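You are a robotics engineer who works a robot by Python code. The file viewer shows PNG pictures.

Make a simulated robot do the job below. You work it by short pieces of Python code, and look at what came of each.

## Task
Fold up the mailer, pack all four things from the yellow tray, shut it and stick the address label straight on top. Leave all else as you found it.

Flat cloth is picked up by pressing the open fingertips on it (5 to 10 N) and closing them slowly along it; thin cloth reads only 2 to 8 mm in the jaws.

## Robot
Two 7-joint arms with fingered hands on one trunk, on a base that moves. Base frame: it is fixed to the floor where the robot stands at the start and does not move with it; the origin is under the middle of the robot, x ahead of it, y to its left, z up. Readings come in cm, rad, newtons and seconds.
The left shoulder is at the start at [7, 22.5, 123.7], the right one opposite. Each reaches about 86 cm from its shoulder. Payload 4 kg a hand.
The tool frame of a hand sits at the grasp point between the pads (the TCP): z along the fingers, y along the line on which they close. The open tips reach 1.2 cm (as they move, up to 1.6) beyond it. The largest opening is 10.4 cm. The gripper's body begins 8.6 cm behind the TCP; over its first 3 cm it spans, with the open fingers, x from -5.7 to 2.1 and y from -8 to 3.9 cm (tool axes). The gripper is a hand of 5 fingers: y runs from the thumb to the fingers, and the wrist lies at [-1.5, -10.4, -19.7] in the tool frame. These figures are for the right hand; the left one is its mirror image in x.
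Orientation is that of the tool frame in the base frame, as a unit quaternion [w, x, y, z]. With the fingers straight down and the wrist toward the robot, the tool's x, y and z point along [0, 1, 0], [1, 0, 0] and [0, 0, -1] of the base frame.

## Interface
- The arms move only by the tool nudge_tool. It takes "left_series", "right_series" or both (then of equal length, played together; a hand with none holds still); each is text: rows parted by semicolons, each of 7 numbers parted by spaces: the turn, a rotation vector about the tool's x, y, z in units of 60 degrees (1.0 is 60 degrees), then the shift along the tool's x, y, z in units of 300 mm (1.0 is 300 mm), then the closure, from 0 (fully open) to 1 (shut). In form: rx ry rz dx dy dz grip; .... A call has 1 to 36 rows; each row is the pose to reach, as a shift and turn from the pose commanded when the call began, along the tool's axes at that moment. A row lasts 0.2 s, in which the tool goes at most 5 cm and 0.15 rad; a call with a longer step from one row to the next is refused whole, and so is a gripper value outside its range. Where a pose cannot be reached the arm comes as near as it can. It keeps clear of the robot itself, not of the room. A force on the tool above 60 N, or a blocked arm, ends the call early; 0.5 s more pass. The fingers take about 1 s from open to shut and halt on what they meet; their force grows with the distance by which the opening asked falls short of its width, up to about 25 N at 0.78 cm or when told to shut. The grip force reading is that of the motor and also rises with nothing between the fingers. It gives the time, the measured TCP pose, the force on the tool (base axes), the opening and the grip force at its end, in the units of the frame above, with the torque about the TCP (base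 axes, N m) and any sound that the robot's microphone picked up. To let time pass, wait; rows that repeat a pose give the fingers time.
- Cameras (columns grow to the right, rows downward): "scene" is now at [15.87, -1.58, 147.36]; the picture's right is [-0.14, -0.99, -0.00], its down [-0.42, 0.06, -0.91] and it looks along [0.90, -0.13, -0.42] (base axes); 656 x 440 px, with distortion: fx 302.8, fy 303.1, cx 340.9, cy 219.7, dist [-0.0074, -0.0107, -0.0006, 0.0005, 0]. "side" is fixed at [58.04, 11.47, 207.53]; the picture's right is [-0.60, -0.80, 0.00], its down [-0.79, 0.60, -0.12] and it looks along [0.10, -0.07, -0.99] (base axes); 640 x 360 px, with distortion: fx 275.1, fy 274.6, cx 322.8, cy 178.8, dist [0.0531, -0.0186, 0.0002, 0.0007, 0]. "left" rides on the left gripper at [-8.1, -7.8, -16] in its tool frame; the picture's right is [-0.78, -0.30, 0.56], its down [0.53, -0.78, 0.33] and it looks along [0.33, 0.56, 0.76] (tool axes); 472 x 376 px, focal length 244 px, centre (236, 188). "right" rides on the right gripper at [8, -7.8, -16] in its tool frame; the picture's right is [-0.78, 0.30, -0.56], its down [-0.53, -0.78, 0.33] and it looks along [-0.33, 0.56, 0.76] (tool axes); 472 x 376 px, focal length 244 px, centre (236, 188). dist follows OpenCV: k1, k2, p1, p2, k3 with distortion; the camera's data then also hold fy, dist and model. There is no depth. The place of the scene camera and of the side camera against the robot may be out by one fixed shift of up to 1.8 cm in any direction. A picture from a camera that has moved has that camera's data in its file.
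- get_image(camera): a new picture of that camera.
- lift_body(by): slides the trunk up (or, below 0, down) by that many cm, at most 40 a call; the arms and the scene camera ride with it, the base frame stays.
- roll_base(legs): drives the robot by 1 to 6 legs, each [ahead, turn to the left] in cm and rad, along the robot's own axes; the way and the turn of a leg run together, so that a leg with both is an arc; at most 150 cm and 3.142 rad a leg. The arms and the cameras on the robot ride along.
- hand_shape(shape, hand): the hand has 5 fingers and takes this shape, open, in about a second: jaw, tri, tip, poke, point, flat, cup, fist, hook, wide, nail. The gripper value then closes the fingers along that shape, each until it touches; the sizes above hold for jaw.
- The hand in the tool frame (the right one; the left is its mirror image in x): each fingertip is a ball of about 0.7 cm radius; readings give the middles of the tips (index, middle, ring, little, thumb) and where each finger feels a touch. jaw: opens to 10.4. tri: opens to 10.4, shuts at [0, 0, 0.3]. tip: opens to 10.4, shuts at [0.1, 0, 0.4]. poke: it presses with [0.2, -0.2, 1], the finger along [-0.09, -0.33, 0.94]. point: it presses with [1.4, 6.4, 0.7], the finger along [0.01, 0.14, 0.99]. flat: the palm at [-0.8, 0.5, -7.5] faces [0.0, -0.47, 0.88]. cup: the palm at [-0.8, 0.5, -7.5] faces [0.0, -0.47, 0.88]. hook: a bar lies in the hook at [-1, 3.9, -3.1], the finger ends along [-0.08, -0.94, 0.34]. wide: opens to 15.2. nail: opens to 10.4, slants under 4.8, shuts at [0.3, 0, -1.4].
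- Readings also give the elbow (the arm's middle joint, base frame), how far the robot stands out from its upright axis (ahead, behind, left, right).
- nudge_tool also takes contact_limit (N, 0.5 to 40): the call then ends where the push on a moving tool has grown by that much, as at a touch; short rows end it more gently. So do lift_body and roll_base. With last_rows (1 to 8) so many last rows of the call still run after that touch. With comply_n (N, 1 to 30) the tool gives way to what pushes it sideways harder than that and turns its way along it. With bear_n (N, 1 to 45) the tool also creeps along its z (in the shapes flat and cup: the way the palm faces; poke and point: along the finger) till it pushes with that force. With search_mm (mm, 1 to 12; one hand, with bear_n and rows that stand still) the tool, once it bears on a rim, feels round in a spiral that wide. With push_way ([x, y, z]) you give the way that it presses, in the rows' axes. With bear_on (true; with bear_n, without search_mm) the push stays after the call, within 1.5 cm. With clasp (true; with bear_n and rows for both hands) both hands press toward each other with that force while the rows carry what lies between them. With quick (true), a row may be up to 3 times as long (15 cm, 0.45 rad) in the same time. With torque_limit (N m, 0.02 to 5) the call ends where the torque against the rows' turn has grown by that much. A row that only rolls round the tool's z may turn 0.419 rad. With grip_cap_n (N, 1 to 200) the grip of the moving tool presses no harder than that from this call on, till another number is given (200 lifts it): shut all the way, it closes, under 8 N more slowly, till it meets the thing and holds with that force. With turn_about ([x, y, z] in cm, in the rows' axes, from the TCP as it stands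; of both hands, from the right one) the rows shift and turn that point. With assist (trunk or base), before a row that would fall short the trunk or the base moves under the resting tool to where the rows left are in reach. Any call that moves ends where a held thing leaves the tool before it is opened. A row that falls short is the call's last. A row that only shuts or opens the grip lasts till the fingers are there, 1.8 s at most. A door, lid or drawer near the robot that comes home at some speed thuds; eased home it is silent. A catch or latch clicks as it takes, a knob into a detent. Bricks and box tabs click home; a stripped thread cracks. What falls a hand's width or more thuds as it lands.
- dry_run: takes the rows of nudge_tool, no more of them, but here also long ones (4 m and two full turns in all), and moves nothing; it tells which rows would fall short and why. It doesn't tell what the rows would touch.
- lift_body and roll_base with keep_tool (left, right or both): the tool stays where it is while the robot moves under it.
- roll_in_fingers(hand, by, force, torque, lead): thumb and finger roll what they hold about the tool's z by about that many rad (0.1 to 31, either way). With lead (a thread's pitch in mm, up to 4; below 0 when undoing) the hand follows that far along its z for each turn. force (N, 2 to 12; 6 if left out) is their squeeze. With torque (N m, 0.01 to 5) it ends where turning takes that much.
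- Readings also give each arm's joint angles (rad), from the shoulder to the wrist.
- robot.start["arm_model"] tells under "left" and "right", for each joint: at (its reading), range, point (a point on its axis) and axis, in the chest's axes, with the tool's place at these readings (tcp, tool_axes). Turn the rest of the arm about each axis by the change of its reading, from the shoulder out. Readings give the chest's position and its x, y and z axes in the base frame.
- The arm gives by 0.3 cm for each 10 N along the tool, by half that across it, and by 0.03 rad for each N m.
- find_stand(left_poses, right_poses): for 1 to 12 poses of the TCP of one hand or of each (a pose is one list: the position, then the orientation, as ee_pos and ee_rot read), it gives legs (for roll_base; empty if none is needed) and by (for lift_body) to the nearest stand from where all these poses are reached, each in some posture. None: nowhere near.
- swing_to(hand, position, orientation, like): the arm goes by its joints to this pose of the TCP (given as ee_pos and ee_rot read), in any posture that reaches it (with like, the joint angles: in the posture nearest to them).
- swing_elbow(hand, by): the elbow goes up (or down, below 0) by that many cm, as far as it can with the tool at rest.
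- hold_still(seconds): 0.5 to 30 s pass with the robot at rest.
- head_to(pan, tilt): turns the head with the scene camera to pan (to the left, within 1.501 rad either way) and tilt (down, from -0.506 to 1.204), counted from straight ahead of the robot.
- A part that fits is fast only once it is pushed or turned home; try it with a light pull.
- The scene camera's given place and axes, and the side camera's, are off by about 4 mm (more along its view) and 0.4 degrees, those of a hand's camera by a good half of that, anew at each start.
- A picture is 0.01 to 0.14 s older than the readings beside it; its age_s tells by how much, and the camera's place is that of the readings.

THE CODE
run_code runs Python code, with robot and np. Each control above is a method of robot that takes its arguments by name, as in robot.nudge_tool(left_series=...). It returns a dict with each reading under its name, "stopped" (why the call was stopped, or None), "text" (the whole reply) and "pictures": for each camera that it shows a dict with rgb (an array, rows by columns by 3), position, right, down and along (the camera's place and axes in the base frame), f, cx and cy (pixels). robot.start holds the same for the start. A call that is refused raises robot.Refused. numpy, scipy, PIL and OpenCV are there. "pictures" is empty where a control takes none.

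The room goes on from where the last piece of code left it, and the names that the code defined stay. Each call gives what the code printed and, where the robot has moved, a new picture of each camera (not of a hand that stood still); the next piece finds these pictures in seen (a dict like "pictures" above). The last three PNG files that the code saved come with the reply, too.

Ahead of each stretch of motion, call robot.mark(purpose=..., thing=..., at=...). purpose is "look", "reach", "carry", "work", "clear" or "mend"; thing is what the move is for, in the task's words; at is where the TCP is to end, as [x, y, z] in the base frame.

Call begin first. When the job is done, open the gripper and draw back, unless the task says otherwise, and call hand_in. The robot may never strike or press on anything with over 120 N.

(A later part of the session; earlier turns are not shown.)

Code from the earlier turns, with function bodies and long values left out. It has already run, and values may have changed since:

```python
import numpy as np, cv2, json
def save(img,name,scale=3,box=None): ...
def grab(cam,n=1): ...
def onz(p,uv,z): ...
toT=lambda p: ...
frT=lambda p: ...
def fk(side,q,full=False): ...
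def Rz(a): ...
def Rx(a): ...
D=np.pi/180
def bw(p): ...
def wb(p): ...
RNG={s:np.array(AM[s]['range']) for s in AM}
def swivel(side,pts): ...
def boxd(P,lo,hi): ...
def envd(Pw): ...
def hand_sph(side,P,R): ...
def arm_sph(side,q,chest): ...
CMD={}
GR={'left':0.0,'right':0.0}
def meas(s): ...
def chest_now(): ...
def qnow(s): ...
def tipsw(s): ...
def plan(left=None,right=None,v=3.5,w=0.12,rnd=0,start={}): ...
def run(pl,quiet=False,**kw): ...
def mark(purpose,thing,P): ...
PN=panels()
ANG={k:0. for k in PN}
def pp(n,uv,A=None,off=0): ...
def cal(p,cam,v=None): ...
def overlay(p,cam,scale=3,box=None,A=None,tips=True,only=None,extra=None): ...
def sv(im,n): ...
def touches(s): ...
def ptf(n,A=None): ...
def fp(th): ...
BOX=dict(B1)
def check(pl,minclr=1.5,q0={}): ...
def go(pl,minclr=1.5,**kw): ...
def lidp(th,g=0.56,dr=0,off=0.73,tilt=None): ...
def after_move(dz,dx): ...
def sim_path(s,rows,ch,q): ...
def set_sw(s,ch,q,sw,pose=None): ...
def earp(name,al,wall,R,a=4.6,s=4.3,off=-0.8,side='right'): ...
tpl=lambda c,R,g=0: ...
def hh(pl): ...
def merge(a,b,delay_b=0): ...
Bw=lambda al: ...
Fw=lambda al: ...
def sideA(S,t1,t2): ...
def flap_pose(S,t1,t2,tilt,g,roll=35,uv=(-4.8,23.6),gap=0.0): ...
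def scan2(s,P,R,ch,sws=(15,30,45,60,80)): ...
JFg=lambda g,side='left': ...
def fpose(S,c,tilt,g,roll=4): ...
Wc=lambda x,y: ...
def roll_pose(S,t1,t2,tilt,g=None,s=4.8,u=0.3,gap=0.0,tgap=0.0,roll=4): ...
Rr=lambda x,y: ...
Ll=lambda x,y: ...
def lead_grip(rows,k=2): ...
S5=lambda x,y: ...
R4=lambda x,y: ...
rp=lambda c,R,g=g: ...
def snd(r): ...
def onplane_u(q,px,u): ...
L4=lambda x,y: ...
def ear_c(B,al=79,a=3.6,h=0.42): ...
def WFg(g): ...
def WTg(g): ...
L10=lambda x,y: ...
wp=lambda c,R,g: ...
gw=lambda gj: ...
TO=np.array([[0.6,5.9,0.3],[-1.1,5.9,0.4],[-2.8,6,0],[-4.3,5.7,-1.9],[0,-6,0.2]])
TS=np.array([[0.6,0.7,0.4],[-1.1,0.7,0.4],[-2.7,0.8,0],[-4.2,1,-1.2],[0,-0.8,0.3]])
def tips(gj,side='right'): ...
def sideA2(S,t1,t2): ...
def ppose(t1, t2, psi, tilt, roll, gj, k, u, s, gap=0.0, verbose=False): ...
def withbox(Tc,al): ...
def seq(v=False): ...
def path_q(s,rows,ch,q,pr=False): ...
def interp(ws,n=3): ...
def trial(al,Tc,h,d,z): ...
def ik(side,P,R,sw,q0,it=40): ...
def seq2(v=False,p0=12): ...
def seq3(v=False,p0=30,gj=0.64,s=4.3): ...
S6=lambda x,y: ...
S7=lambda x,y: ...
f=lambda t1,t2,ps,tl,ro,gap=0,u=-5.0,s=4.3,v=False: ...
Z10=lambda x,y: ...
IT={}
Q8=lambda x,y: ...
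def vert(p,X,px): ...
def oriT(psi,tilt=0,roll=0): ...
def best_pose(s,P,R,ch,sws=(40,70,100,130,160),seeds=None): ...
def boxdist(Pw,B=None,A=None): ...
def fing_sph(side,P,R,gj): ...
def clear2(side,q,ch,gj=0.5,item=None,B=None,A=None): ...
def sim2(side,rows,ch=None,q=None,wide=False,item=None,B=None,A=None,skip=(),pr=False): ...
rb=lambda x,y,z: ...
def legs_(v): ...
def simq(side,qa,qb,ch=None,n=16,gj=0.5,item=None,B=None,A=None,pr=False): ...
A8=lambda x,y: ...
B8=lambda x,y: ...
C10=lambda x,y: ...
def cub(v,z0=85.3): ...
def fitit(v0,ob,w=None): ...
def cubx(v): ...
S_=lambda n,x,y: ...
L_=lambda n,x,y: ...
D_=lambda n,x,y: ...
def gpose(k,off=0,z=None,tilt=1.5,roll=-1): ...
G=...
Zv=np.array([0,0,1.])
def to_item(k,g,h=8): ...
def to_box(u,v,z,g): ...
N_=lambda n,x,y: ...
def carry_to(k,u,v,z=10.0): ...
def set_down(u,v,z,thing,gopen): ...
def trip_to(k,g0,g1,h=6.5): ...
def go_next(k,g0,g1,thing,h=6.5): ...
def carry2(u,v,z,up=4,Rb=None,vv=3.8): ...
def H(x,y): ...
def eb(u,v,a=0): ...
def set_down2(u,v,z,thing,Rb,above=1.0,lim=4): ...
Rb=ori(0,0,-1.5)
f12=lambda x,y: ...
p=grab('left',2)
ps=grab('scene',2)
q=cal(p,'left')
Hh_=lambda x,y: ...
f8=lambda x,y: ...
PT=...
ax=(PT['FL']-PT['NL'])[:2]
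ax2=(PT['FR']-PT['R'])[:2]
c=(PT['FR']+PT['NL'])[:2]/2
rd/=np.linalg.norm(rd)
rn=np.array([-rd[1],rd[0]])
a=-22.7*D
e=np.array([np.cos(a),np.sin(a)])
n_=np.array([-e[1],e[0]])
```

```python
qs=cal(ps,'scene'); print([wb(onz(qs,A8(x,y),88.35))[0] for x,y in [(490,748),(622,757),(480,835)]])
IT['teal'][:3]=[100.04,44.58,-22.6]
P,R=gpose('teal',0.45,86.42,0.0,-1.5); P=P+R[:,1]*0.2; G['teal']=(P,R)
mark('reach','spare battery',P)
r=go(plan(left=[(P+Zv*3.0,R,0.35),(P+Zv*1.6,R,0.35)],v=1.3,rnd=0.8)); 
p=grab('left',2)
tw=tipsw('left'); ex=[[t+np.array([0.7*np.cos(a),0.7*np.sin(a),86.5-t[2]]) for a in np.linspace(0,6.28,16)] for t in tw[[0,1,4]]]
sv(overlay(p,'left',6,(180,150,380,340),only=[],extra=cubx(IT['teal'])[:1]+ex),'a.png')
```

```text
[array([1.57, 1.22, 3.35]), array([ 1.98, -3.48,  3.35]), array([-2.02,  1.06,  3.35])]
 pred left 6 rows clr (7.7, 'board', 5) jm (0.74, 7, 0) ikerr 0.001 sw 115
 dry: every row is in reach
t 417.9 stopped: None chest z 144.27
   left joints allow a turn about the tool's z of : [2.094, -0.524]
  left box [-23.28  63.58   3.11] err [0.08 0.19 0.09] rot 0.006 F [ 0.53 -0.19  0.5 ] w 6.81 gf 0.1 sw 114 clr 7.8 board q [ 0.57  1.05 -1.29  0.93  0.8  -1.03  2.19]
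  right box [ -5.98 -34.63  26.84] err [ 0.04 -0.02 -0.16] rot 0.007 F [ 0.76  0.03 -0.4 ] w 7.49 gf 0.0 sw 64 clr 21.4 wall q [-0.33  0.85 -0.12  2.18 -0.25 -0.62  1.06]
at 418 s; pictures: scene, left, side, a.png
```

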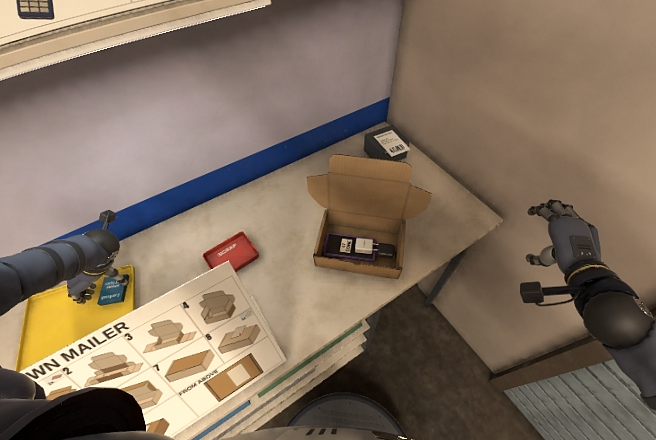

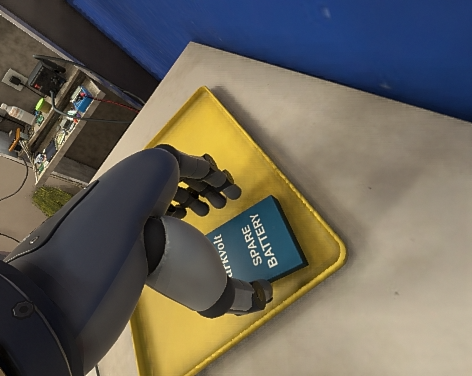

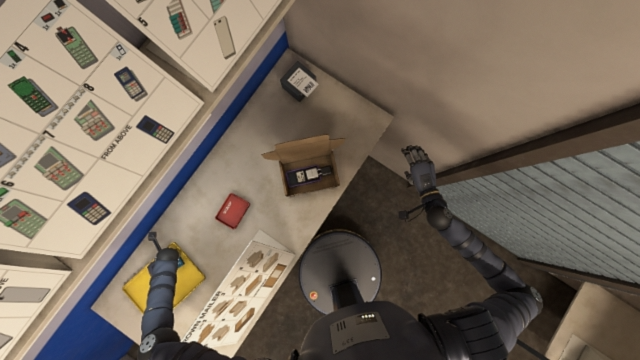

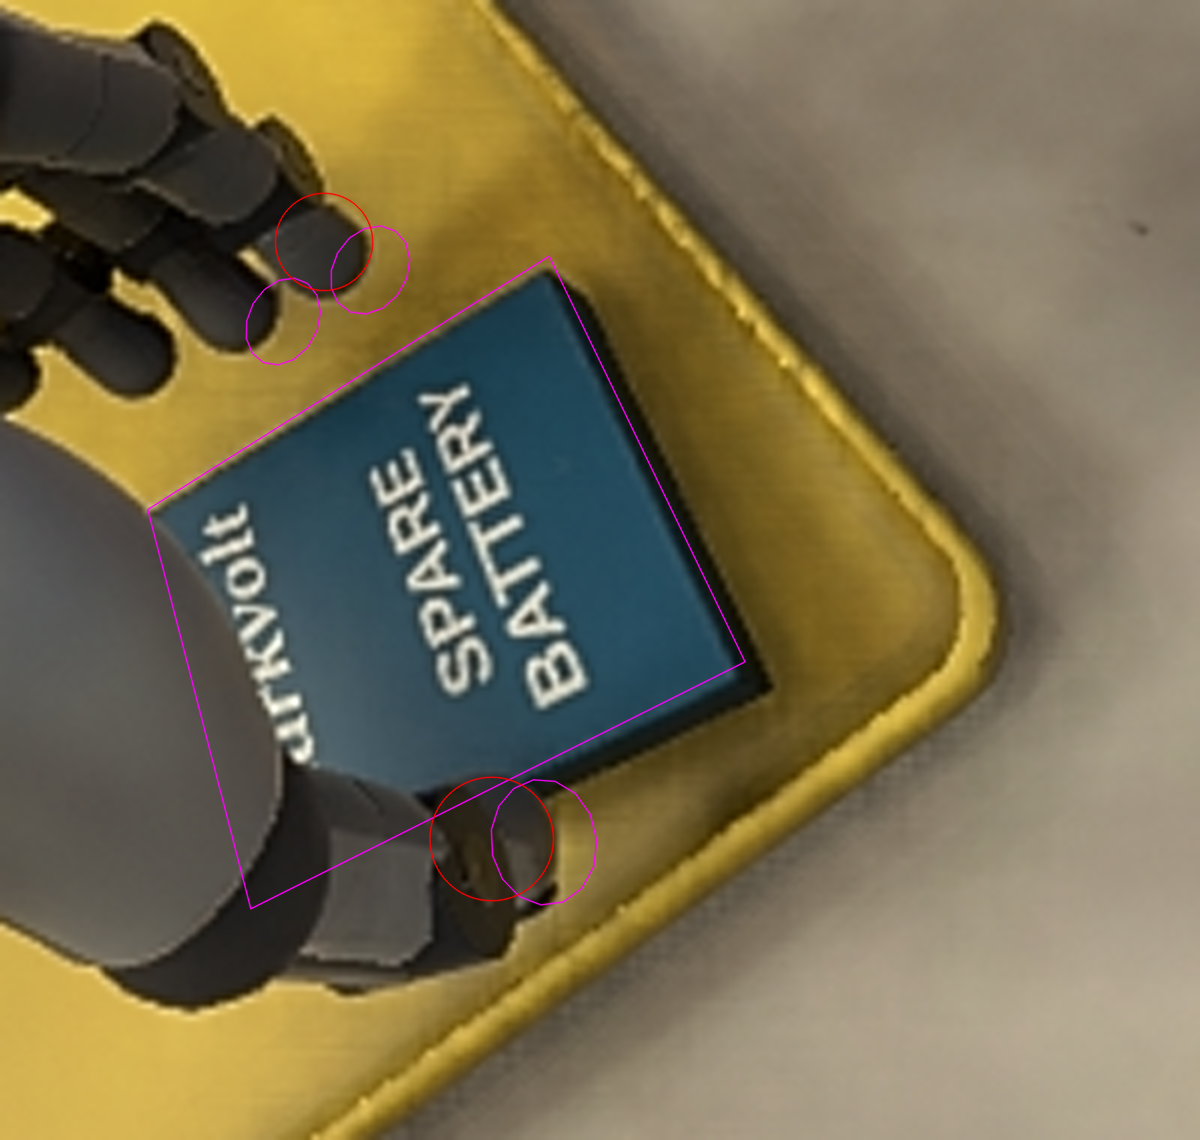

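```python
P=P-R[:,1]*0.13
r=go(plan(left=[(P+Zv*1.2,R,0.35),(P,R,0.35)],v=0.45),contact_limit=5); print(touches('left'))
if wb(meas('left')[0])[2]<1.62:
    r=run({'left':[(CMD['left'][0],R,1.0)]},grip_cap_n=15); print(touches('left'))
p=grab('left',2); save(p['rgb'],'a.png',6,(180,150,380,340))
```

```text
pred left 6 rows clr (6.7, 'board', 5) jm (0.79, 7, 0) ikerr 0.000 sw 114
 dry: every row is in reach
t 419.3 stopped: None chest z 144.28
   left_touch : [None, [1.4, 4.08, 1.18], None, None, None]
   left joints allow a turn about the tool's z of : [1.92, -0.524]
  left box [-22.93  63.52   1.61] err [0.38 0.25 0.19] rot 0.006 F [-0.35  0.28  2.5 ] w 6.84 gf 0.0 sw 113 clr 6.9 board q [ 0.56  1.   -1.28  0.84  0.79 -1.    2.17]
  right box [ -5.98 -34.66  26.84] err [ 0.04 -0.05 -0.16] rot 0.005 F [ 0.5   0.12 -0.3 ] w 7.49 gf 0.1 sw 64 clr 21.4 wall q [-0.33  0.85 -0.12  2.18 -0.25 -0.62  1.06]
[None, ([1.4, 4.08, 1.18], [-25.69, 66.82, 0.4]), None, None, None]
t 420.4 stopped: None chest z 144.27
   left_mean force : [0.15, 0.66, 2.44]
   left_touch : [None, [1.28, 3.05, 1.04], None, None, [0.02, -3.2, 0.41]]
   right_mean force : [-0.05, -0.26, 0.09]
   left joints allow a turn about the tool's z of : [1.92, -0.524]
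  left box [-23.09  63.45   1.53] err [0.22 0.17 0.11] rot 0.008 F [ 0.94 -0.11  1.5 ] w 5.81 gf 11.2 sw 113 clr 6.9 board q [ 0.56  1.   -1.29  0.84  0.79 -1.    2.17]
  right box [ -6.   -34.65  26.84] err [ 0.03 -0.04 -0.16] rot 0.005 F [0.19 0.53 0.9 ] w 7.49 gf 0.1 sw 64 clr 21.4 wall q [-0.33  0.85 -0.12  2.18 -0.25 -0.62  1.06]
[None, ([1.28, 3.05, 1.04], [-25.37, 65.84, 0.48]), None, None, ([0.02, -3.2, 0.41], [-21.95, 60.46, 1.1])]
at 420 s; pictures: scene, left, side, a.png
```

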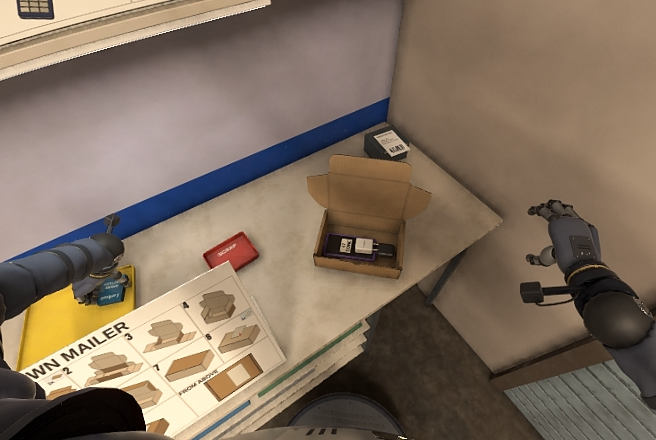

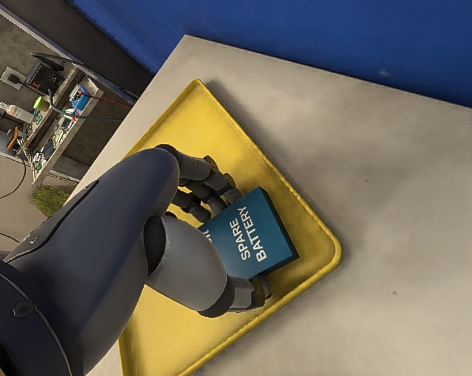

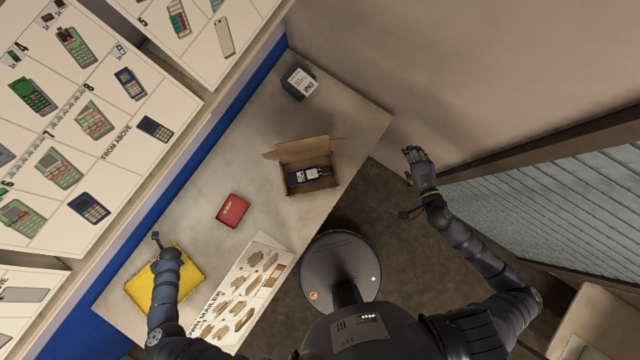

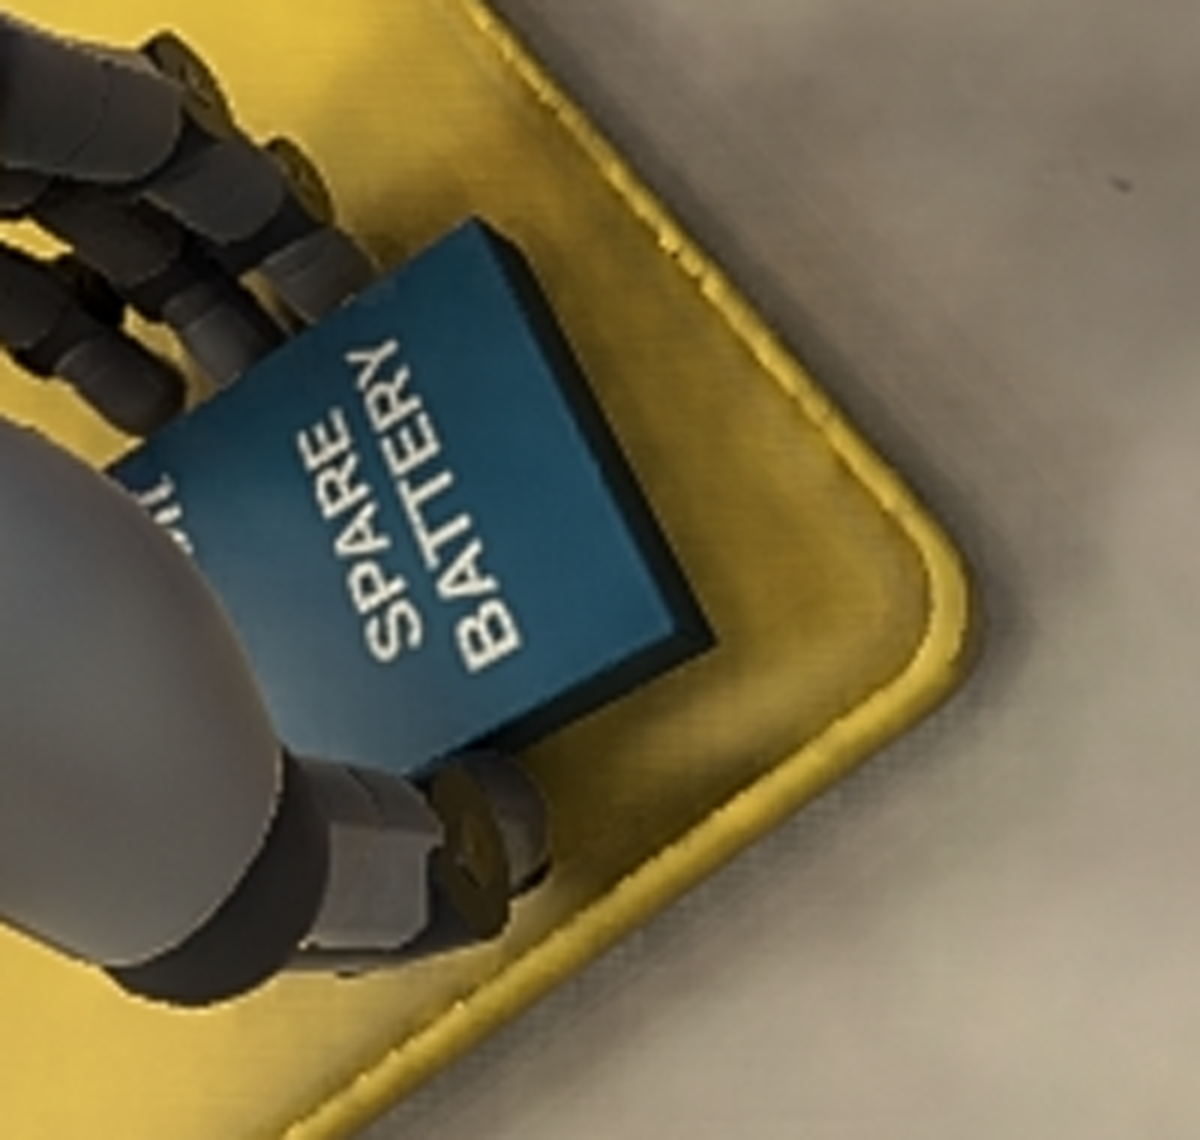

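```python
P,R=CMD['left']; mark('carry','spare battery',bw([0.5,4.5,2.5]))
r=go({'left':[(P+Zv*0.15,R,1),(P+Zv*0.3,R,1),(P+Zv*1.0,R,1),(P+Zv*2.0,R,1),(P+Zv*3.0,R,1)]}); print(touches('left'))
p=grab('left',2); Pm,Rm=meas('left')
TE=np.array([[x,y,z] for z in (0.0,1.15) for x,y in [(-3.1,-3.0),(4.4,-3.0),(4.4,3.0),(-3.1,3.0)]])
sv(overlay(p,'left',6,(180,150,380,340),only=[],extra=[Pm+TE[:4]@Rm.T,Pm+TE[4:]@Rm.T]),'a.png')
```

```text
pred left 5 rows clr (6.7, 'board', 0) jm (0.78, 7, 4) ikerr 0.001 sw 114
 dry: every row is in reach
t 421.8 stopped: None chest z 144.22
   left_touch : [[-0.62, 2.9, 0.43], [1.01, 2.88, 0.33], [2.77, 2.82, 0.08], None, [-0.1, -3.14, 0.38]]
   left joints allow a turn about the tool's z of : [2.094, -0.698]
  left box [-23.05  63.46   4.52] err [0.25 0.19 0.1 ] rot 0.005 F [ 0.27  0.13 -0.8 ] w 5.27 gf 15.3 sw 115 clr 8.0 back q [ 0.6   1.1  -1.32  1.    0.81 -1.06  2.21]
  right box [ -5.98 -34.63  26.85] err [ 0.04 -0.02 -0.15] rot 0.005 F [0.64 0.52 0.4 ] w 7.49 gf 0.0 sw 64 clr 21.4 wall q [-0.33  0.86 -0.12  2.18 -0.25 -0.62  1.06]
[([-0.62, 2.9, 0.43], [-23.52, 66.39, 4.1]), ([1.01, 2.88, 0.33], [-25.03, 65.78, 4.16]), ([2.77, 2.82, 0.08], [-26.65, 65.09, 4.38]), None, ([-0.1, -3.14, 0.38], [-21.82, 60.57, 4.15])]
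at 422 s; pictures: scene, left, side, a.png
```

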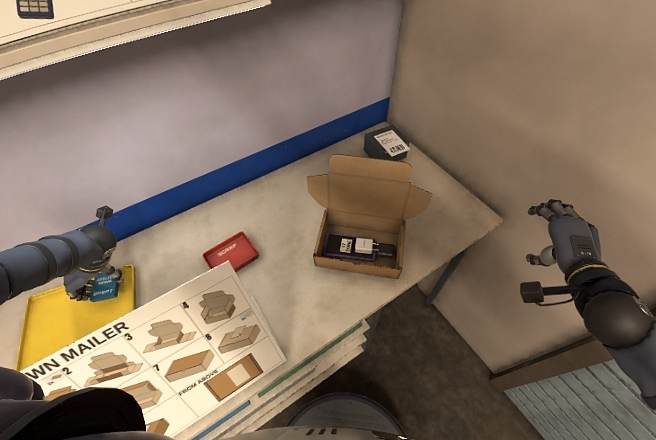

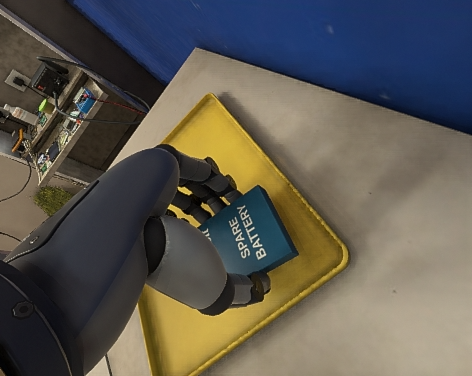

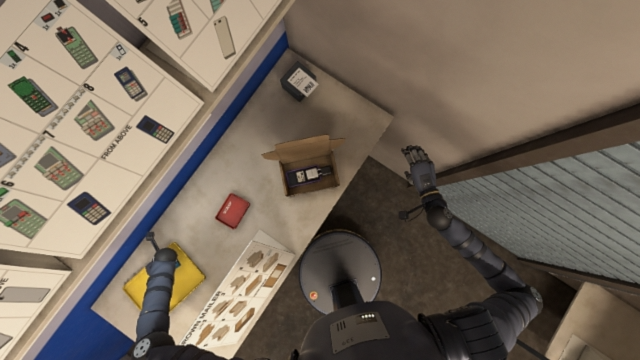

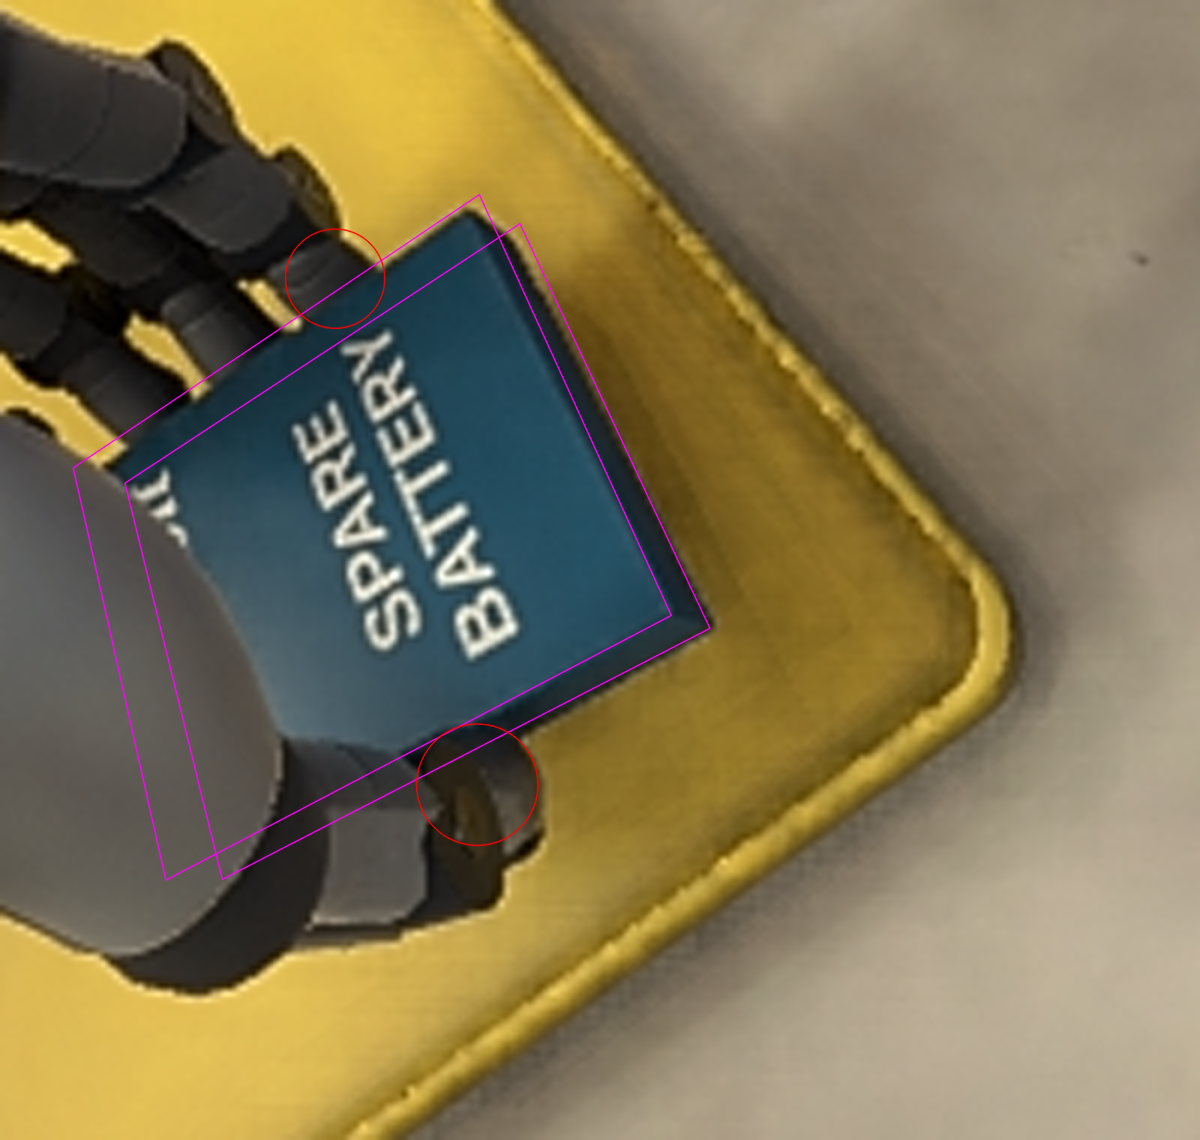

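```python
TEs=[[x,y,0.6] for x in (-3.1,0.6,4.45) for y in(-3,3)]
pl=carry2(0.55,4.55,10.0,up=4,vv=4.3)
rows=[(a,b,0.45) for a,b,c in pl['left']]
q=sim2('left',rows,item=TEs)
pl2=plan(left=[(bw([0.55,4.55,2.5]),Rb,0.45)],start={'left':rows[-1]},v=1.5)
sim2('left',pl2['left'],q=q,item=TEs,pr=True)
```

```text
sim left 23 rows {'back': (7.6, 2, 13), 'shelf': (10.0, 3, 8), 'board': (4.7, 22, 8), 'red': (11.4, 7, 36), 'walls': (2.5, 22, 40), 'lid': (2.1, 22, 30)} jm (0.46, 6, 9) e 0.000 dq 0.16 sw 80 [ 0.94  0.41 -1.57  1.38  0.37 -0.95  1.34]
0 [ 76.9 -14.4  94.4] [ 0.93  0.4  -1.57  1.37  0.36 -0.94  1.34] 80 {'board': 4.3, 'walls': 2.0, 'lid': 2.0}
1 [ 76.9 -14.4  93.3] [ 0.92  0.39 -1.58  1.33  0.34 -0.91  1.35] 79 {'board': 3.7, 'walls': 1.4, 'lid': 2.0}
2 [ 76.9 -14.4  91.9] [ 0.9   0.37 -1.58  1.28  0.33 -0.88  1.36] 79 {'board': 3.0, 'walls': 1.3, 'lid': 1.9}
3 [ 76.9 -14.4  90.6] [ 0.88  0.35 -1.59  1.24  0.31 -0.85  1.36] 79 {'board': 2.4, 'walls': 1.0, 'lid': 1.7}
4 [ 76.9 -14.4  89.2] [ 0.87  0.33 -1.59  1.18  0.29 -0.82  1.37] 79 {'board': 1.8, 'walls': 0.4, 'lid': 1.6}
5 [ 76.9 -14.4  88.1] [ 0.85  0.31 -1.59  1.14  0.28 -0.79  1.38] 79 {'board': 1.5, 'walls': 0.4, 'lid': 1.7}
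6 [ 76.9 -14.4  87.5] [ 0.84  0.3  -1.6   1.11  0.27 -0.77  1.38] 79 {'board': 1.4, 'walls': 0.4, 'lid': 1.9}
 sim left 7 rows {'board': (1.4, 6, 8), 'walls': (0.4, 6, 32), 'lid': (1.6, 4, 30)} jm (0.7, 2, 6) e 0.001 dq 0.05 sw 79 [ 0.84  0.3  -1.6   1.11  0.27 -0.77  1.38]
at 422 s; pictures: none, as the robot has not moved
```

```python
r=go(pl); snd(r); print(touches('left'))
p=grab('left',2); ps=grab('scene',2)
Pm,Rm=meas('left')
sv(overlay(p,'left',2.5,only=['base','F','B','oL','iL','oR','iR'],extra=[bw(np.array([[0.55-3,1.5,2.45],[0.55+3,1.5,2.45],[0.55+3,9,2.45],[0.55-3,9,2.45]]))]),'a.png')
```

```text
pred left 23 rows clr (4.7, 'board', 22) jm (0.46, 6, 9) ikerr 0.000 sw 80
 dry: every row is in reach
t 426.9 stopped: None chest z 144.27
   left_touch : [[-0.58, 2.92, 0.43], [0.92, 2.87, 0.41], [2.73, 2.77, -0.01], None, [-0.01, -3.18, 0.32]]
   left joints allow a turn about the tool's z of : [0.698, -1.745]
  left box [0.54 4.66 9.9 ] err [-0.01  0.11 -0.1 ] rot 0.007 F [ 0.05  0.13 -0.6 ] w 5.24 gf 15.0 sw 79 clr 4.6 board q [ 0.93  0.41 -1.56  1.38  0.36 -0.94  1.33]
  right box [ -5.97 -34.63  26.84] err [ 0.05 -0.02 -0.16] rot 0.005 F [-0.35  0.5   0.4 ] w 7.49 gf 0.0 sw 64 clr 21.3 wall q [-0.33  0.85 -0.12  2.18 -0.25 -0.62  1.06]
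   sound: []
[([-0.58, 2.92, 0.43], [3.45, 4.05, 9.49]), ([0.92, 2.87, 0.41], [3.41, 5.55, 9.47]), ([2.73, 2.77, -0.01], [3.33, 7.37, 9.84]), None, ([-0.01, -3.18, 0.32], [-2.64, 4.66, 9.58])]
at 427 s; pictures: scene, left, side, a.png
```

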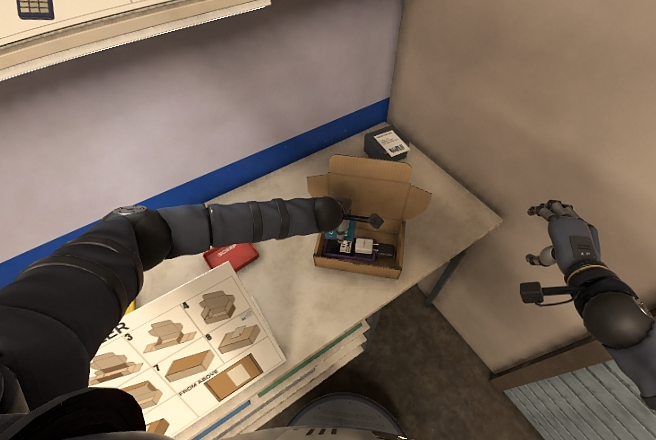

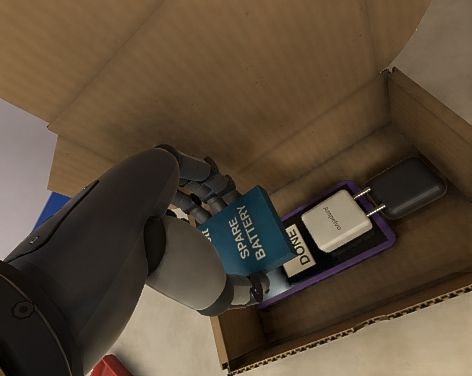

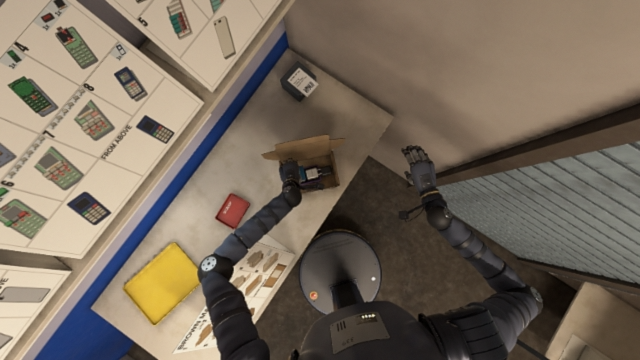

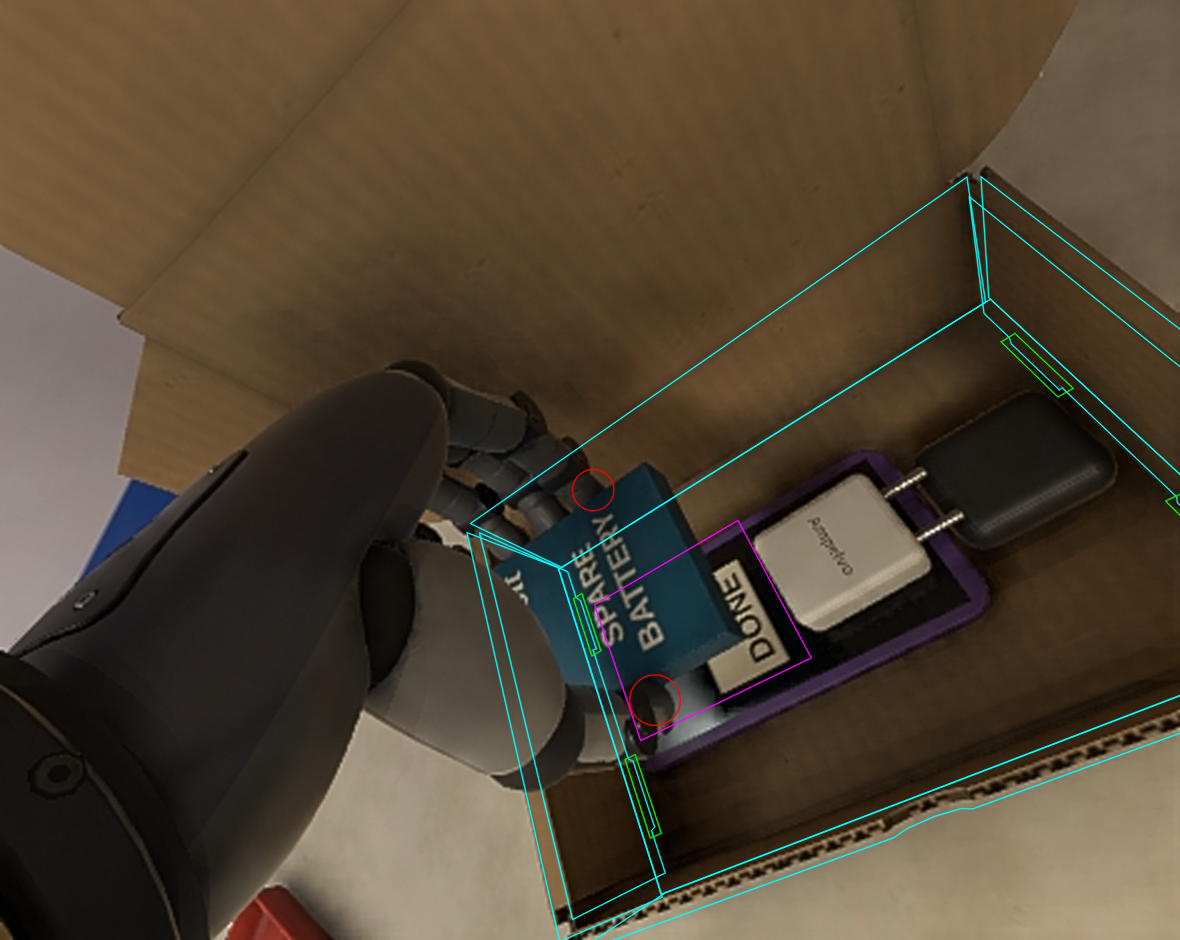

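```python
P=bw([0.55,4.45,2.48])
r=go(plan(left=[(P+Zv*1.9,Rb,1)],v=1.6),1.0)
if not r['stopped']:
    r=go(plan(left=[(P-Zv*0.35,Rb,1)],v=0.4),1.0,contact_limit=3); snd(r)
print(touches('left'))
p=grab('left',2); sv(overlay(p,'left',2.5,only=['base','F','B','oL','iL','oR','iR']),'a.png')
```

```text
pred left 4 rows clr (1.9, 'board', 3) jm (0.74, 2, 3) ikerr 0.001 sw 79
 dry: every row is in reach
t 428.2 stopped: None chest z 144.32
   left_touch : [[-0.55, 2.88, 0.39], [1.02, 2.91, 0.41], [2.66, 2.72, 0.07], None, [-0.08, -3.08, 0.36]]
   left joints allow a turn about the tool's z of : [0.698, -1.396]
  left box [0.4  4.55 4.14] err [-0.15  0.1  -0.24] rot 0.007 F [-0.51 -0.79 -1.2 ] w 5.26 gf 15.1 sw 79 clr 1.8 board q [ 0.86  0.34 -1.59  1.19  0.29 -0.81  1.36]
  right box [ -5.96 -34.65  26.82] err [ 0.06 -0.04 -0.18] rot 0.005 F [-0.08  0.4   0.7 ] w 7.49 gf 0.0 sw 64 clr 21.3 wall q [-0.33  0.85 -0.12  2.18 -0.26 -0.62  1.06]
 pred left 8 rows clr (1.4, 'board', 7) jm (0.7, 2, 7) ikerr 0.000 sw 79
 dry: every row is in reach
t 430.3 stopped: stopped in row 8 (left hand): the force on the tool changed by as much as was asked; the commanded pose now lies on the row's line, as far along as the tool got chest z 144.32
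   left_touch : [[-0.56, 2.93, 0.37], [1.13, 2.83, 0.42], [2.66, 2.77, -0.02], None, [-0.02, -3.11, 0.29]]
   left joints allow a turn about the tool's z of : [0.698, -1.222]
   stopped in row 8 (left hand) : the force on the tool changed by as much as was asked; the commanded pose now lies on the row's line, as far along as the tool got
  left box [0.6  4.51 2.65] err [ 0.08 -0.05  0.07] rot 0.000 F [-0.75  0.42  0.7 ] w 5.26 gf 14.7 sw 79 clr 1.3 board q [ 0.83  0.3  -1.58  1.11  0.27 -0.77  1.37]
  right box [ -5.97 -34.65  26.82] err [ 0.05 -0.04 -0.18] rot 0.005 F [0.14 0.18 0.8 ] w 7.49 gf 0.1 sw 64 clr 21.3 wall q [-0.33  0.85 -0.12  2.18 -0.26 -0.62  1.06]
   sound: []
[([-0.56, 2.93, 0.37], [3.53, 3.93, 2.3]), ([1.13, 2.83, 0.42], [3.43, 5.62, 2.21]), ([2.66, 2.77, -0.02], [3.38, 7.16, 2.61]), None, ([-0.02, -3.11, 0.29], [-2.51, 4.49, 2.35])]
at 430 s; pictures: scene, left, side, a.png
```

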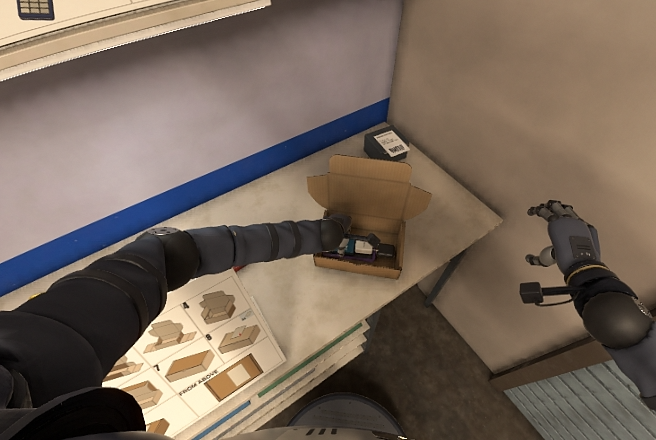

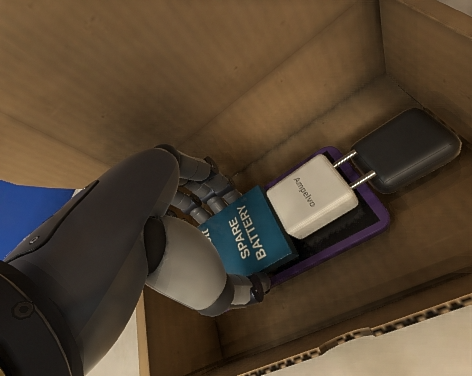

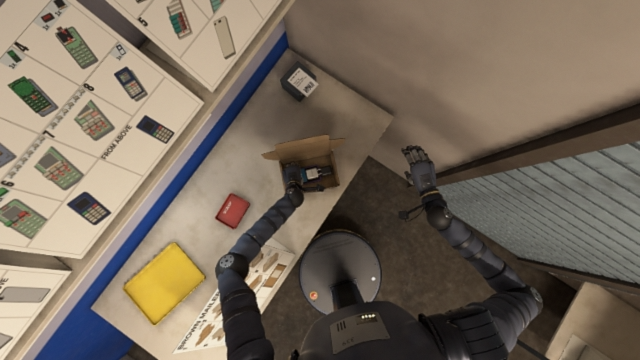

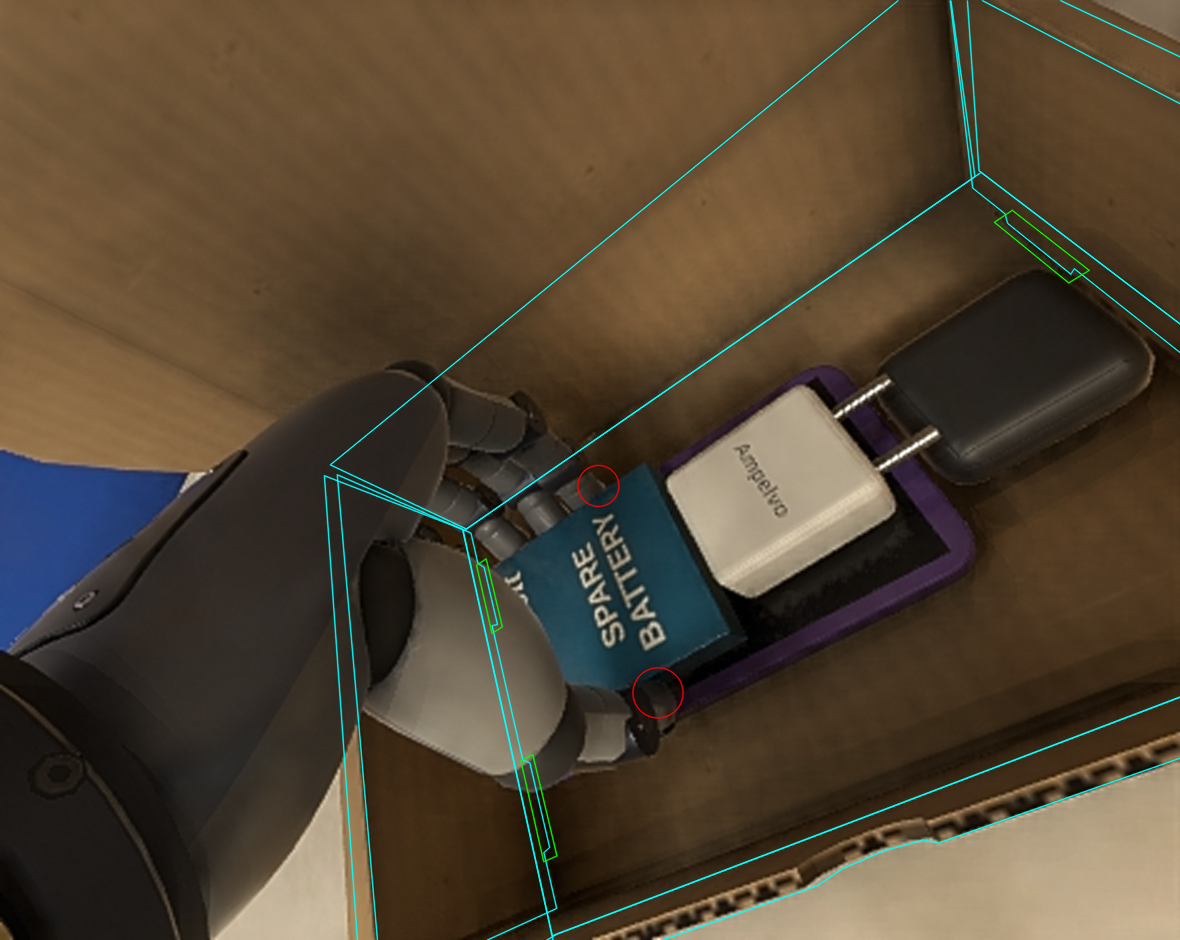

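```python
print(RNG['left'],RNG['right'])
ch=chest_now()
for s in('left','right'):
    W=fk(s,qnow(s),True)[2]@ch[1].T+ch[0]; print(s,[wb(w).round(1).tolist() for w in W[[1,3,5]]])
print(TO,TS)
```

```text
[[-1.15  2.97]
 [-0.4   2.57]
 [-2.57  2.57]
 [ 0.03  2.51]
 [-2.86  2.86]
 [-2.01  2.01]
 [-3.    3.  ]] [[-1.15  2.97]
 [-0.4   2.57]
 [-2.57  2.57]
 [ 0.03  2.51]
 [-2.86  2.86]
 [-2.01  2.01]
 [-3.    3.  ]]
left [[-51.0, 17.5, 59.3], [-27.7, 26.7, 37.8], [-9.9, 6.5, 22.2]]
right [[-48.7, -27.4, 59.3], [-52.6, -52.3, 38.0], [-25.8, -36.7, 37.1]]
[[ 0.6  5.9  0.3]
 [-1.1  5.9  0.4]
 [-2.8  6.   0. ]
 [-4.3  5.7 -1.9]
 [ 0.  -6.   0.2]] [[ 0.6  0.7  0.4]
 [-1.1  0.7  0.4]
 [-2.7  0.8  0. ]
 [-4.2  1.  -1.2]
 [ 0.  -0.8  0.3]]
at 430 s; pictures: none, as the robot has not moved
```

```python
def poly2d(pts,poly):
    poly=np.array(poly,float); a=poly; b=np.roll(poly,-1,0); e=b-a
    t=np.clip(((pts[:,None]-a)*e).sum(2)/(e*e).sum(1),0,1); d=np.linalg.norm(pts[:,None]-(a+t[...,None]*e),axis=2).min(1)
    x,y=pts[:,0][:,None],pts[:,1][:,None]
    with np.errstate(all='ignore'): ins=(((a[:,1]>y)!=(b[:,1]>y))&(x<e[:,0]*(y-a[:,1])/e[:,1]+a[:,0])).sum(1)%2==1
    return np.where(ins,0,d)
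def pdist(n,Pw,A=None):
    P=(np.atleast_2d(Pw)-BOX['c'])@Rz(BOX['a']); R_,t_=ptf(n,A); L=(P-t_)@R_
    return np.hypot(poly2d(L[:,:2],PN[n][3]),L[:,2])-0.13
SPN=['ua%d'%i for i in range(6)]+['fa%d'%i for i in range(7)]+['cam','brk','wrist','body','kI','kL','thenar','tcp']+['I','M','R','L','T']+['Ip','Ik','Mp','Mk','Rp','Rk','Lp','Lk','Tip','Tmc']
def gj_of(s,g): return 1-(1-g)/0.684 if SHAPE[s]=='wide' else g
def g_of(s,gj): return gw(gj) if SHAPE[s]=='wide' else gj
SHAPE={'left':'jaw','right':'wide'}
def sim3(pl,As=None,q0=None,ch=None,pr=0,thr=2.5,ign=(),pan=('lid','tuck','dL','dR')):
    ch=ch or chest_now(); q={s:np.array((q0 or {}).get(s,qnow(s))) for s in('left','right')}; n=len(next(iter(pl.values())))
    best={s:{} for s in pl}; jm={s:(9,0,0) for s in pl}; we={s:0 for s in pl}; dq={s:0 for s in pl}; hhb=(99,)
    for i in range(n):
        A=ANG if As is None else (As if isinstance(As,dict) else As[min(i,len(As)-1)]); SP={}
        for s in('left','right'):
            if s in pl:
                P,R,g=pl[s][i]; q1,e=ik(s,ch[1].T@(P-ch[0]),ch[1].T@R,None,q[s]); dq[s]=max(dq[s],np.abs(q1-q[s]).max()); q[s]=q1; we[s]=max(we[s],e)
                m=np.minimum(q1-RNG[s][:,0],RNG[s][:,1]-q1)
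                if m.min()<jm[s][0]: jm[s]=(round(float(m.min()),2),int(m.argmin())+1,i)
            else: g=GR[s]
            C,rr=arm_sph(s,q[s],ch); p_,r_=fk(s,q[s])
            if s in pl: Pq,Rq=P,R; C[13:]=hand_sph(s,P,R)[0]
            else: Pq,Rq=ch[1]@p_+ch[0],ch[1]@r_
            C2,r2=fing_sph(s,Pq,Rq,min(gj_of(s,g),0.985)); C=np.vstack([C,C2]); rr=np.r_[rr,r2]; rr[20]=-9; rr[21:26]=0.7; SP[s]=(C,rr)
            if s not in pl: continue
            d=envd(C); d['walls']=boxdist(C,None,A)['walls']; d['table']=boxd(toT(C),[56.5,-62,80],[116,79,85.0])
            for nn in pan: d[nn]=pdist(nn,C,A)
            row={}
            for k,v in d.items():
                v=v-rr
                for j,nm in enumerate(SPN):
                    if (k,nm) in ign or (k,'*') in ign or ('*',nm) in ign: v[j]=99
                j=int(v.argmin()); row[k]=(round(float(v[j]),1),SPN[j])
                if k not in best[s] or v[j]<best[s][k][0]: best[s][k]=(round(float(v[j]),1),i,SPN[j])
            if pr and (i%pr==0 or i==n-1): print('  ',s[0],i,wb(P).round(1),q[s].round(2),'sw %.0f'%(swivel(s,fk(s,q[s],True)[2])/D),{k:v for k,v in row.items() if v[0]<thr})
        a,b=SP['left'],SP['right']; dd=np.linalg.norm(a[0][7:,None]-b[0][None,7:],axis=2)-a[1][7:,None]-b[1][None,7:]
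        if dd.min()<hhb[0]: j,k=np.unravel_index(dd.argmin(),dd.shape); hhb=(round(float(dd.min()),1),i,SPN[j+7],SPN[k+7])
    for s in pl: print(s,n,'rows',{k:v for k,v in best[s].items() if v[0]<6},'jm',jm[s],'e %.3f dq %.2f'%(we[s],dq[s]),'sw %.0f'%(swivel(s,fk(s,q[s],True)[2])/D),q[s].round(2))
    print(' hand-hand',hhb); return q
def withA(**k): A=dict(ANG); A.update(k); return A
SG={'left':1,'right':-1}; DF={'left':'dL','right':'dR'}
def fpose(s,psi,th,beta=45,lean=0,s0=10.3,r0=1.6,c0=0,back=0,A=None):
    A=dict(A or ANG); sg=SG[s]; n=DF[s]; RB=Rz(BOX['a'])
    A[n]=psi; Rf,_=ptf(n,A); sh,rh,chh=Rf[:,0],Rf[:,1]*sg,Rf[:,2]
    z=-np.cos(beta*D)*sh-np.sin(beta*D)*rh; y=-chh; R=Rx(-sg*lean*D)@np.c_[np.cross(y,z),y,z]; R=RB@R
    A[n]=th; X=bw(pp(n,[14.25+s0,sg*(10.55+r0)],A,c0)[0])
    return X-R@np.array([0,0,0.35+back]),R
P,R=fpose('left',0,0); print(wb(P),Rz(BOX['a']).T@R)
P,R=fpose('left',70,75,lean=10); print(wb(P),Rz(BOX['a']).T@R, wb(P+R@[1.5,-10.4,-19.7]))
for beta in (30,45):
    L0=CMD['left'][0]; b0=wb(L0)
    wl=[(L0,Rb,0.32),(L0+Zv*8.5,Rb,0.32),(bw([0.5,12,20]),None,0.4),fpose('left',0,0,beta,back=8.5)+(0.55,),fpose('left',0,0,beta)+(0.55,)]
    wr=[fpose('right',0,0,beta,back=9)+(gw(0.55),),fpose('right',0,0,beta)+(gw(0.55),)]
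    pl=plan(left=wl,right=wr,v=3.5,start={'left':(L0,Rb,0.32)},rnd=1.5)
    q=sim3(pl)
    ks=np.linspace(0,1,9)[1:]
    pl2={s:[fpose(s,70*k,75*k,beta,10*k)+(1,) for k in ks] for s in SG}
    sim3(pl2,[withA(dL=75*k,dR=75*k) for k in ks],q,pr=4,ign=[(d,f) for d in('dL','dR') for f in 'IMRLT'])
```

```text
[ 8.76 12.4  17.44] [[-0.06  1.   -0.06]
 [ 0.71  0.   -0.71]
 [-0.7  -0.08 -0.7 ]]
[ 6.99 11.09 17.57] [[-0.72  0.34  0.61]
 [ 0.13  0.92 -0.37]
 [-0.68 -0.19 -0.7 ]] [-9.56  8.99 32.41]
left 14 rows {'board': (1.7, 0, 'fa2'), 'walls': (0.4, 0, 'Lp'), 'table': (3.0, 0, 'M'), 'lid': (1.3, 0, 'Rp'), 'tuck': (2.4, 7, 'Ip'), 'dL': (1.6, 7, 'I')} jm (0.73, 2, 0) e 0.001 dq 0.26 sw 83 [ 1.03  0.58 -1.4   1.1   1.43 -0.53  0.54]
right 14 rows {'lid': (2.4, 13, 'I'), 'tuck': (3.8, 11, 'I'), 'dR': (2.2, 11, 'M')} jm (0.34, 4, 0) e 0.001 dq 0.15 sw 45 [ 0.66  0.39 -0.71  1.24  0.78 -0.85  0.68]
 hand-hand (20.0, 4, 'cam', 'cam')
   l 0 [ 8.5 12.3 17.5] [ 1.05  0.62 -1.47  1.21  1.12 -0.49  1.01] sw 86 {'lid': (0.5, 'I'), 'dL': (1.1, 'Tip')}
   r 0 [  8.5 -12.3  17.5] [ 0.6   0.38 -0.69  1.33  0.58 -0.88  0.93] sw 43 {'lid': (0.5, 'I'), 'dR': (1.1, 'Tip')}
   l 4 [ 7.5 11.8 17.6] [ 0.89  0.56 -1.28  1.43  0.38 -0.98  2.01] sw 73 {'lid': (0.4, 'I'), 'dL': (0.8, 'Tip')}
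   r 4 [  7.5 -11.8  17.6] [ 0.47  0.19 -0.59  1.46 -0.05 -1.2   1.63] sw 27 {'lid': (0.4, 'I'), 'dR': (0.8, 'Tip')}
   l 7 [ 7.1 11.1 17.6] [ 0.86  0.4  -1.21  1.38  0.29 -1.37  2.36] sw 64 {'lid': (0.4, 'I'), 'dL': (0.6, 'Tip')}
   r 7 [  7.1 -11.1  17.6] [ 0.5  -0.01 -0.54  1.34 -0.32 -1.48  1.99] sw 16 {'lid': (0.4, 'I'), 'dR': (0.6, 'Tip')}
left 8 rows {'lid': (0.4, 4, 'I'), 'tuck': (2.8, 7, 'Tip'), 'dL': (0.6, 7, 'Tip')} jm (0.64, 6, 7) e 0.000 dq 0.47 sw 64 [ 0.86  0.4  -1.21  1.38  0.29 -1.37  2.36]
right 8 rows {'lid': (0.4, 4, 'I'), 'tuck': (2.8, 7, 'Tip'), 'dR': (0.6, 7, 'Tip')} jm (0.39, 2, 7) e 0.000 dq 0.26 sw 16 [ 0.5  -0.01 -0.54  1.34 -0.32 -1.48  1.99]
 hand-hand (6.4, 7, 'fa6', 'fa6')
left 16 rows {'board': (1.7, 0, 'fa2'), 'walls': (0.4, 0, 'Lp'), 'table': (3.0, 0, 'M'), 'lid': (1.3, 0, 'Rp'), 'tuck': (2.7, 5, 'Ip'), 'dL': (1.3, 9, 'M')} jm (0.73, 2, 0) e 0.001 dq 0.31 sw 78 [ 0.91  0.57 -1.23  0.96  1.95 -0.52  0.06]
right 16 rows {'lid': (2.4, 15, 'I'), 'tuck': (4.1, 14, 'I'), 'dR': (2.2, 13, 'M')} jm (0.35, 4, 0) e 0.000 dq 0.15 sw 53 [ 0.66  0.47 -0.79  1.16  1.22 -0.61  0.51]
 hand-hand (22.0, 15, 'I', 'I')
   l 0 [ 8.5 12.4 17.5] [ 0.97  0.64 -1.44  1.12  1.76 -0.29  0.49] sw 87 {'lid': (0.5, 'I'), 'dL': (1.1, 'Tip')}
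   r 0 [  8.5 -12.4  17.5] [ 0.6   0.49 -0.8   1.28  0.9  -0.56  0.92] sw 52 {'lid': (0.5, 'I'), 'dR': (1.1, 'Tip')}
   l 4 [ 7.4 11.8 17.5] [ 0.56  0.53 -0.9   1.47  0.14 -0.77  2.  ] sw 56 {'board': (1.3, 'fa3'), 'lid': (0.5, 'I'), 'dL': (0.8, 'Tip')}
   r 4 [  7.4 -11.8  17.5] [ 0.32  0.19 -0.5   1.51 -0.13 -0.92  1.74] sw 22 {'lid': (0.5, 'I'), 'dR': (0.8, 'Tip')}
   l 7 [ 7.  11.1 17.6] [ 0.5   0.31 -0.8   1.47 -0.17 -1.22  2.32] sw 39 {'board': (1.7, 'fa2'), 'lid': (0.5, 'I'), 'dL': (0.6, 'Tip')}
   r 7 [  7.  -11.1  17.6] [ 0.32 -0.08 -0.42  1.43 -0.57 -1.21  2.1 ] sw 4 {'lid': (0.5, 'I'), 'dR': (0.6, 'Tip')}
left 8 rows {'board': (0.7, 5, 'fa3'), 'lid': (0.5, 0, 'I'), 'tuck': (3.4, 3, 'I'), 'dL': (0.6, 7, 'Tip')} jm (0.68, 7, 7) e 0.000 dq 0.85 sw 39 [ 0.5   0.31 -0.8   1.47 -0.17 -1.22  2.32]
right 8 rows {'lid': (0.5, 0, 'I'), 'tuck': (3.4, 3, 'I'), 'dR': (0.6, 7, 'Tip')} jm (0.32, 2, 7) e 0.001 dq 0.40 sw 4 [ 0.32 -0.08 -0.42  1.43 -0.57 -1.21  2.1 ]
 hand-hand (7.9, 7, 'fa6', 'fa6')
at 430 s; pictures: none, as the robot has not moved
```

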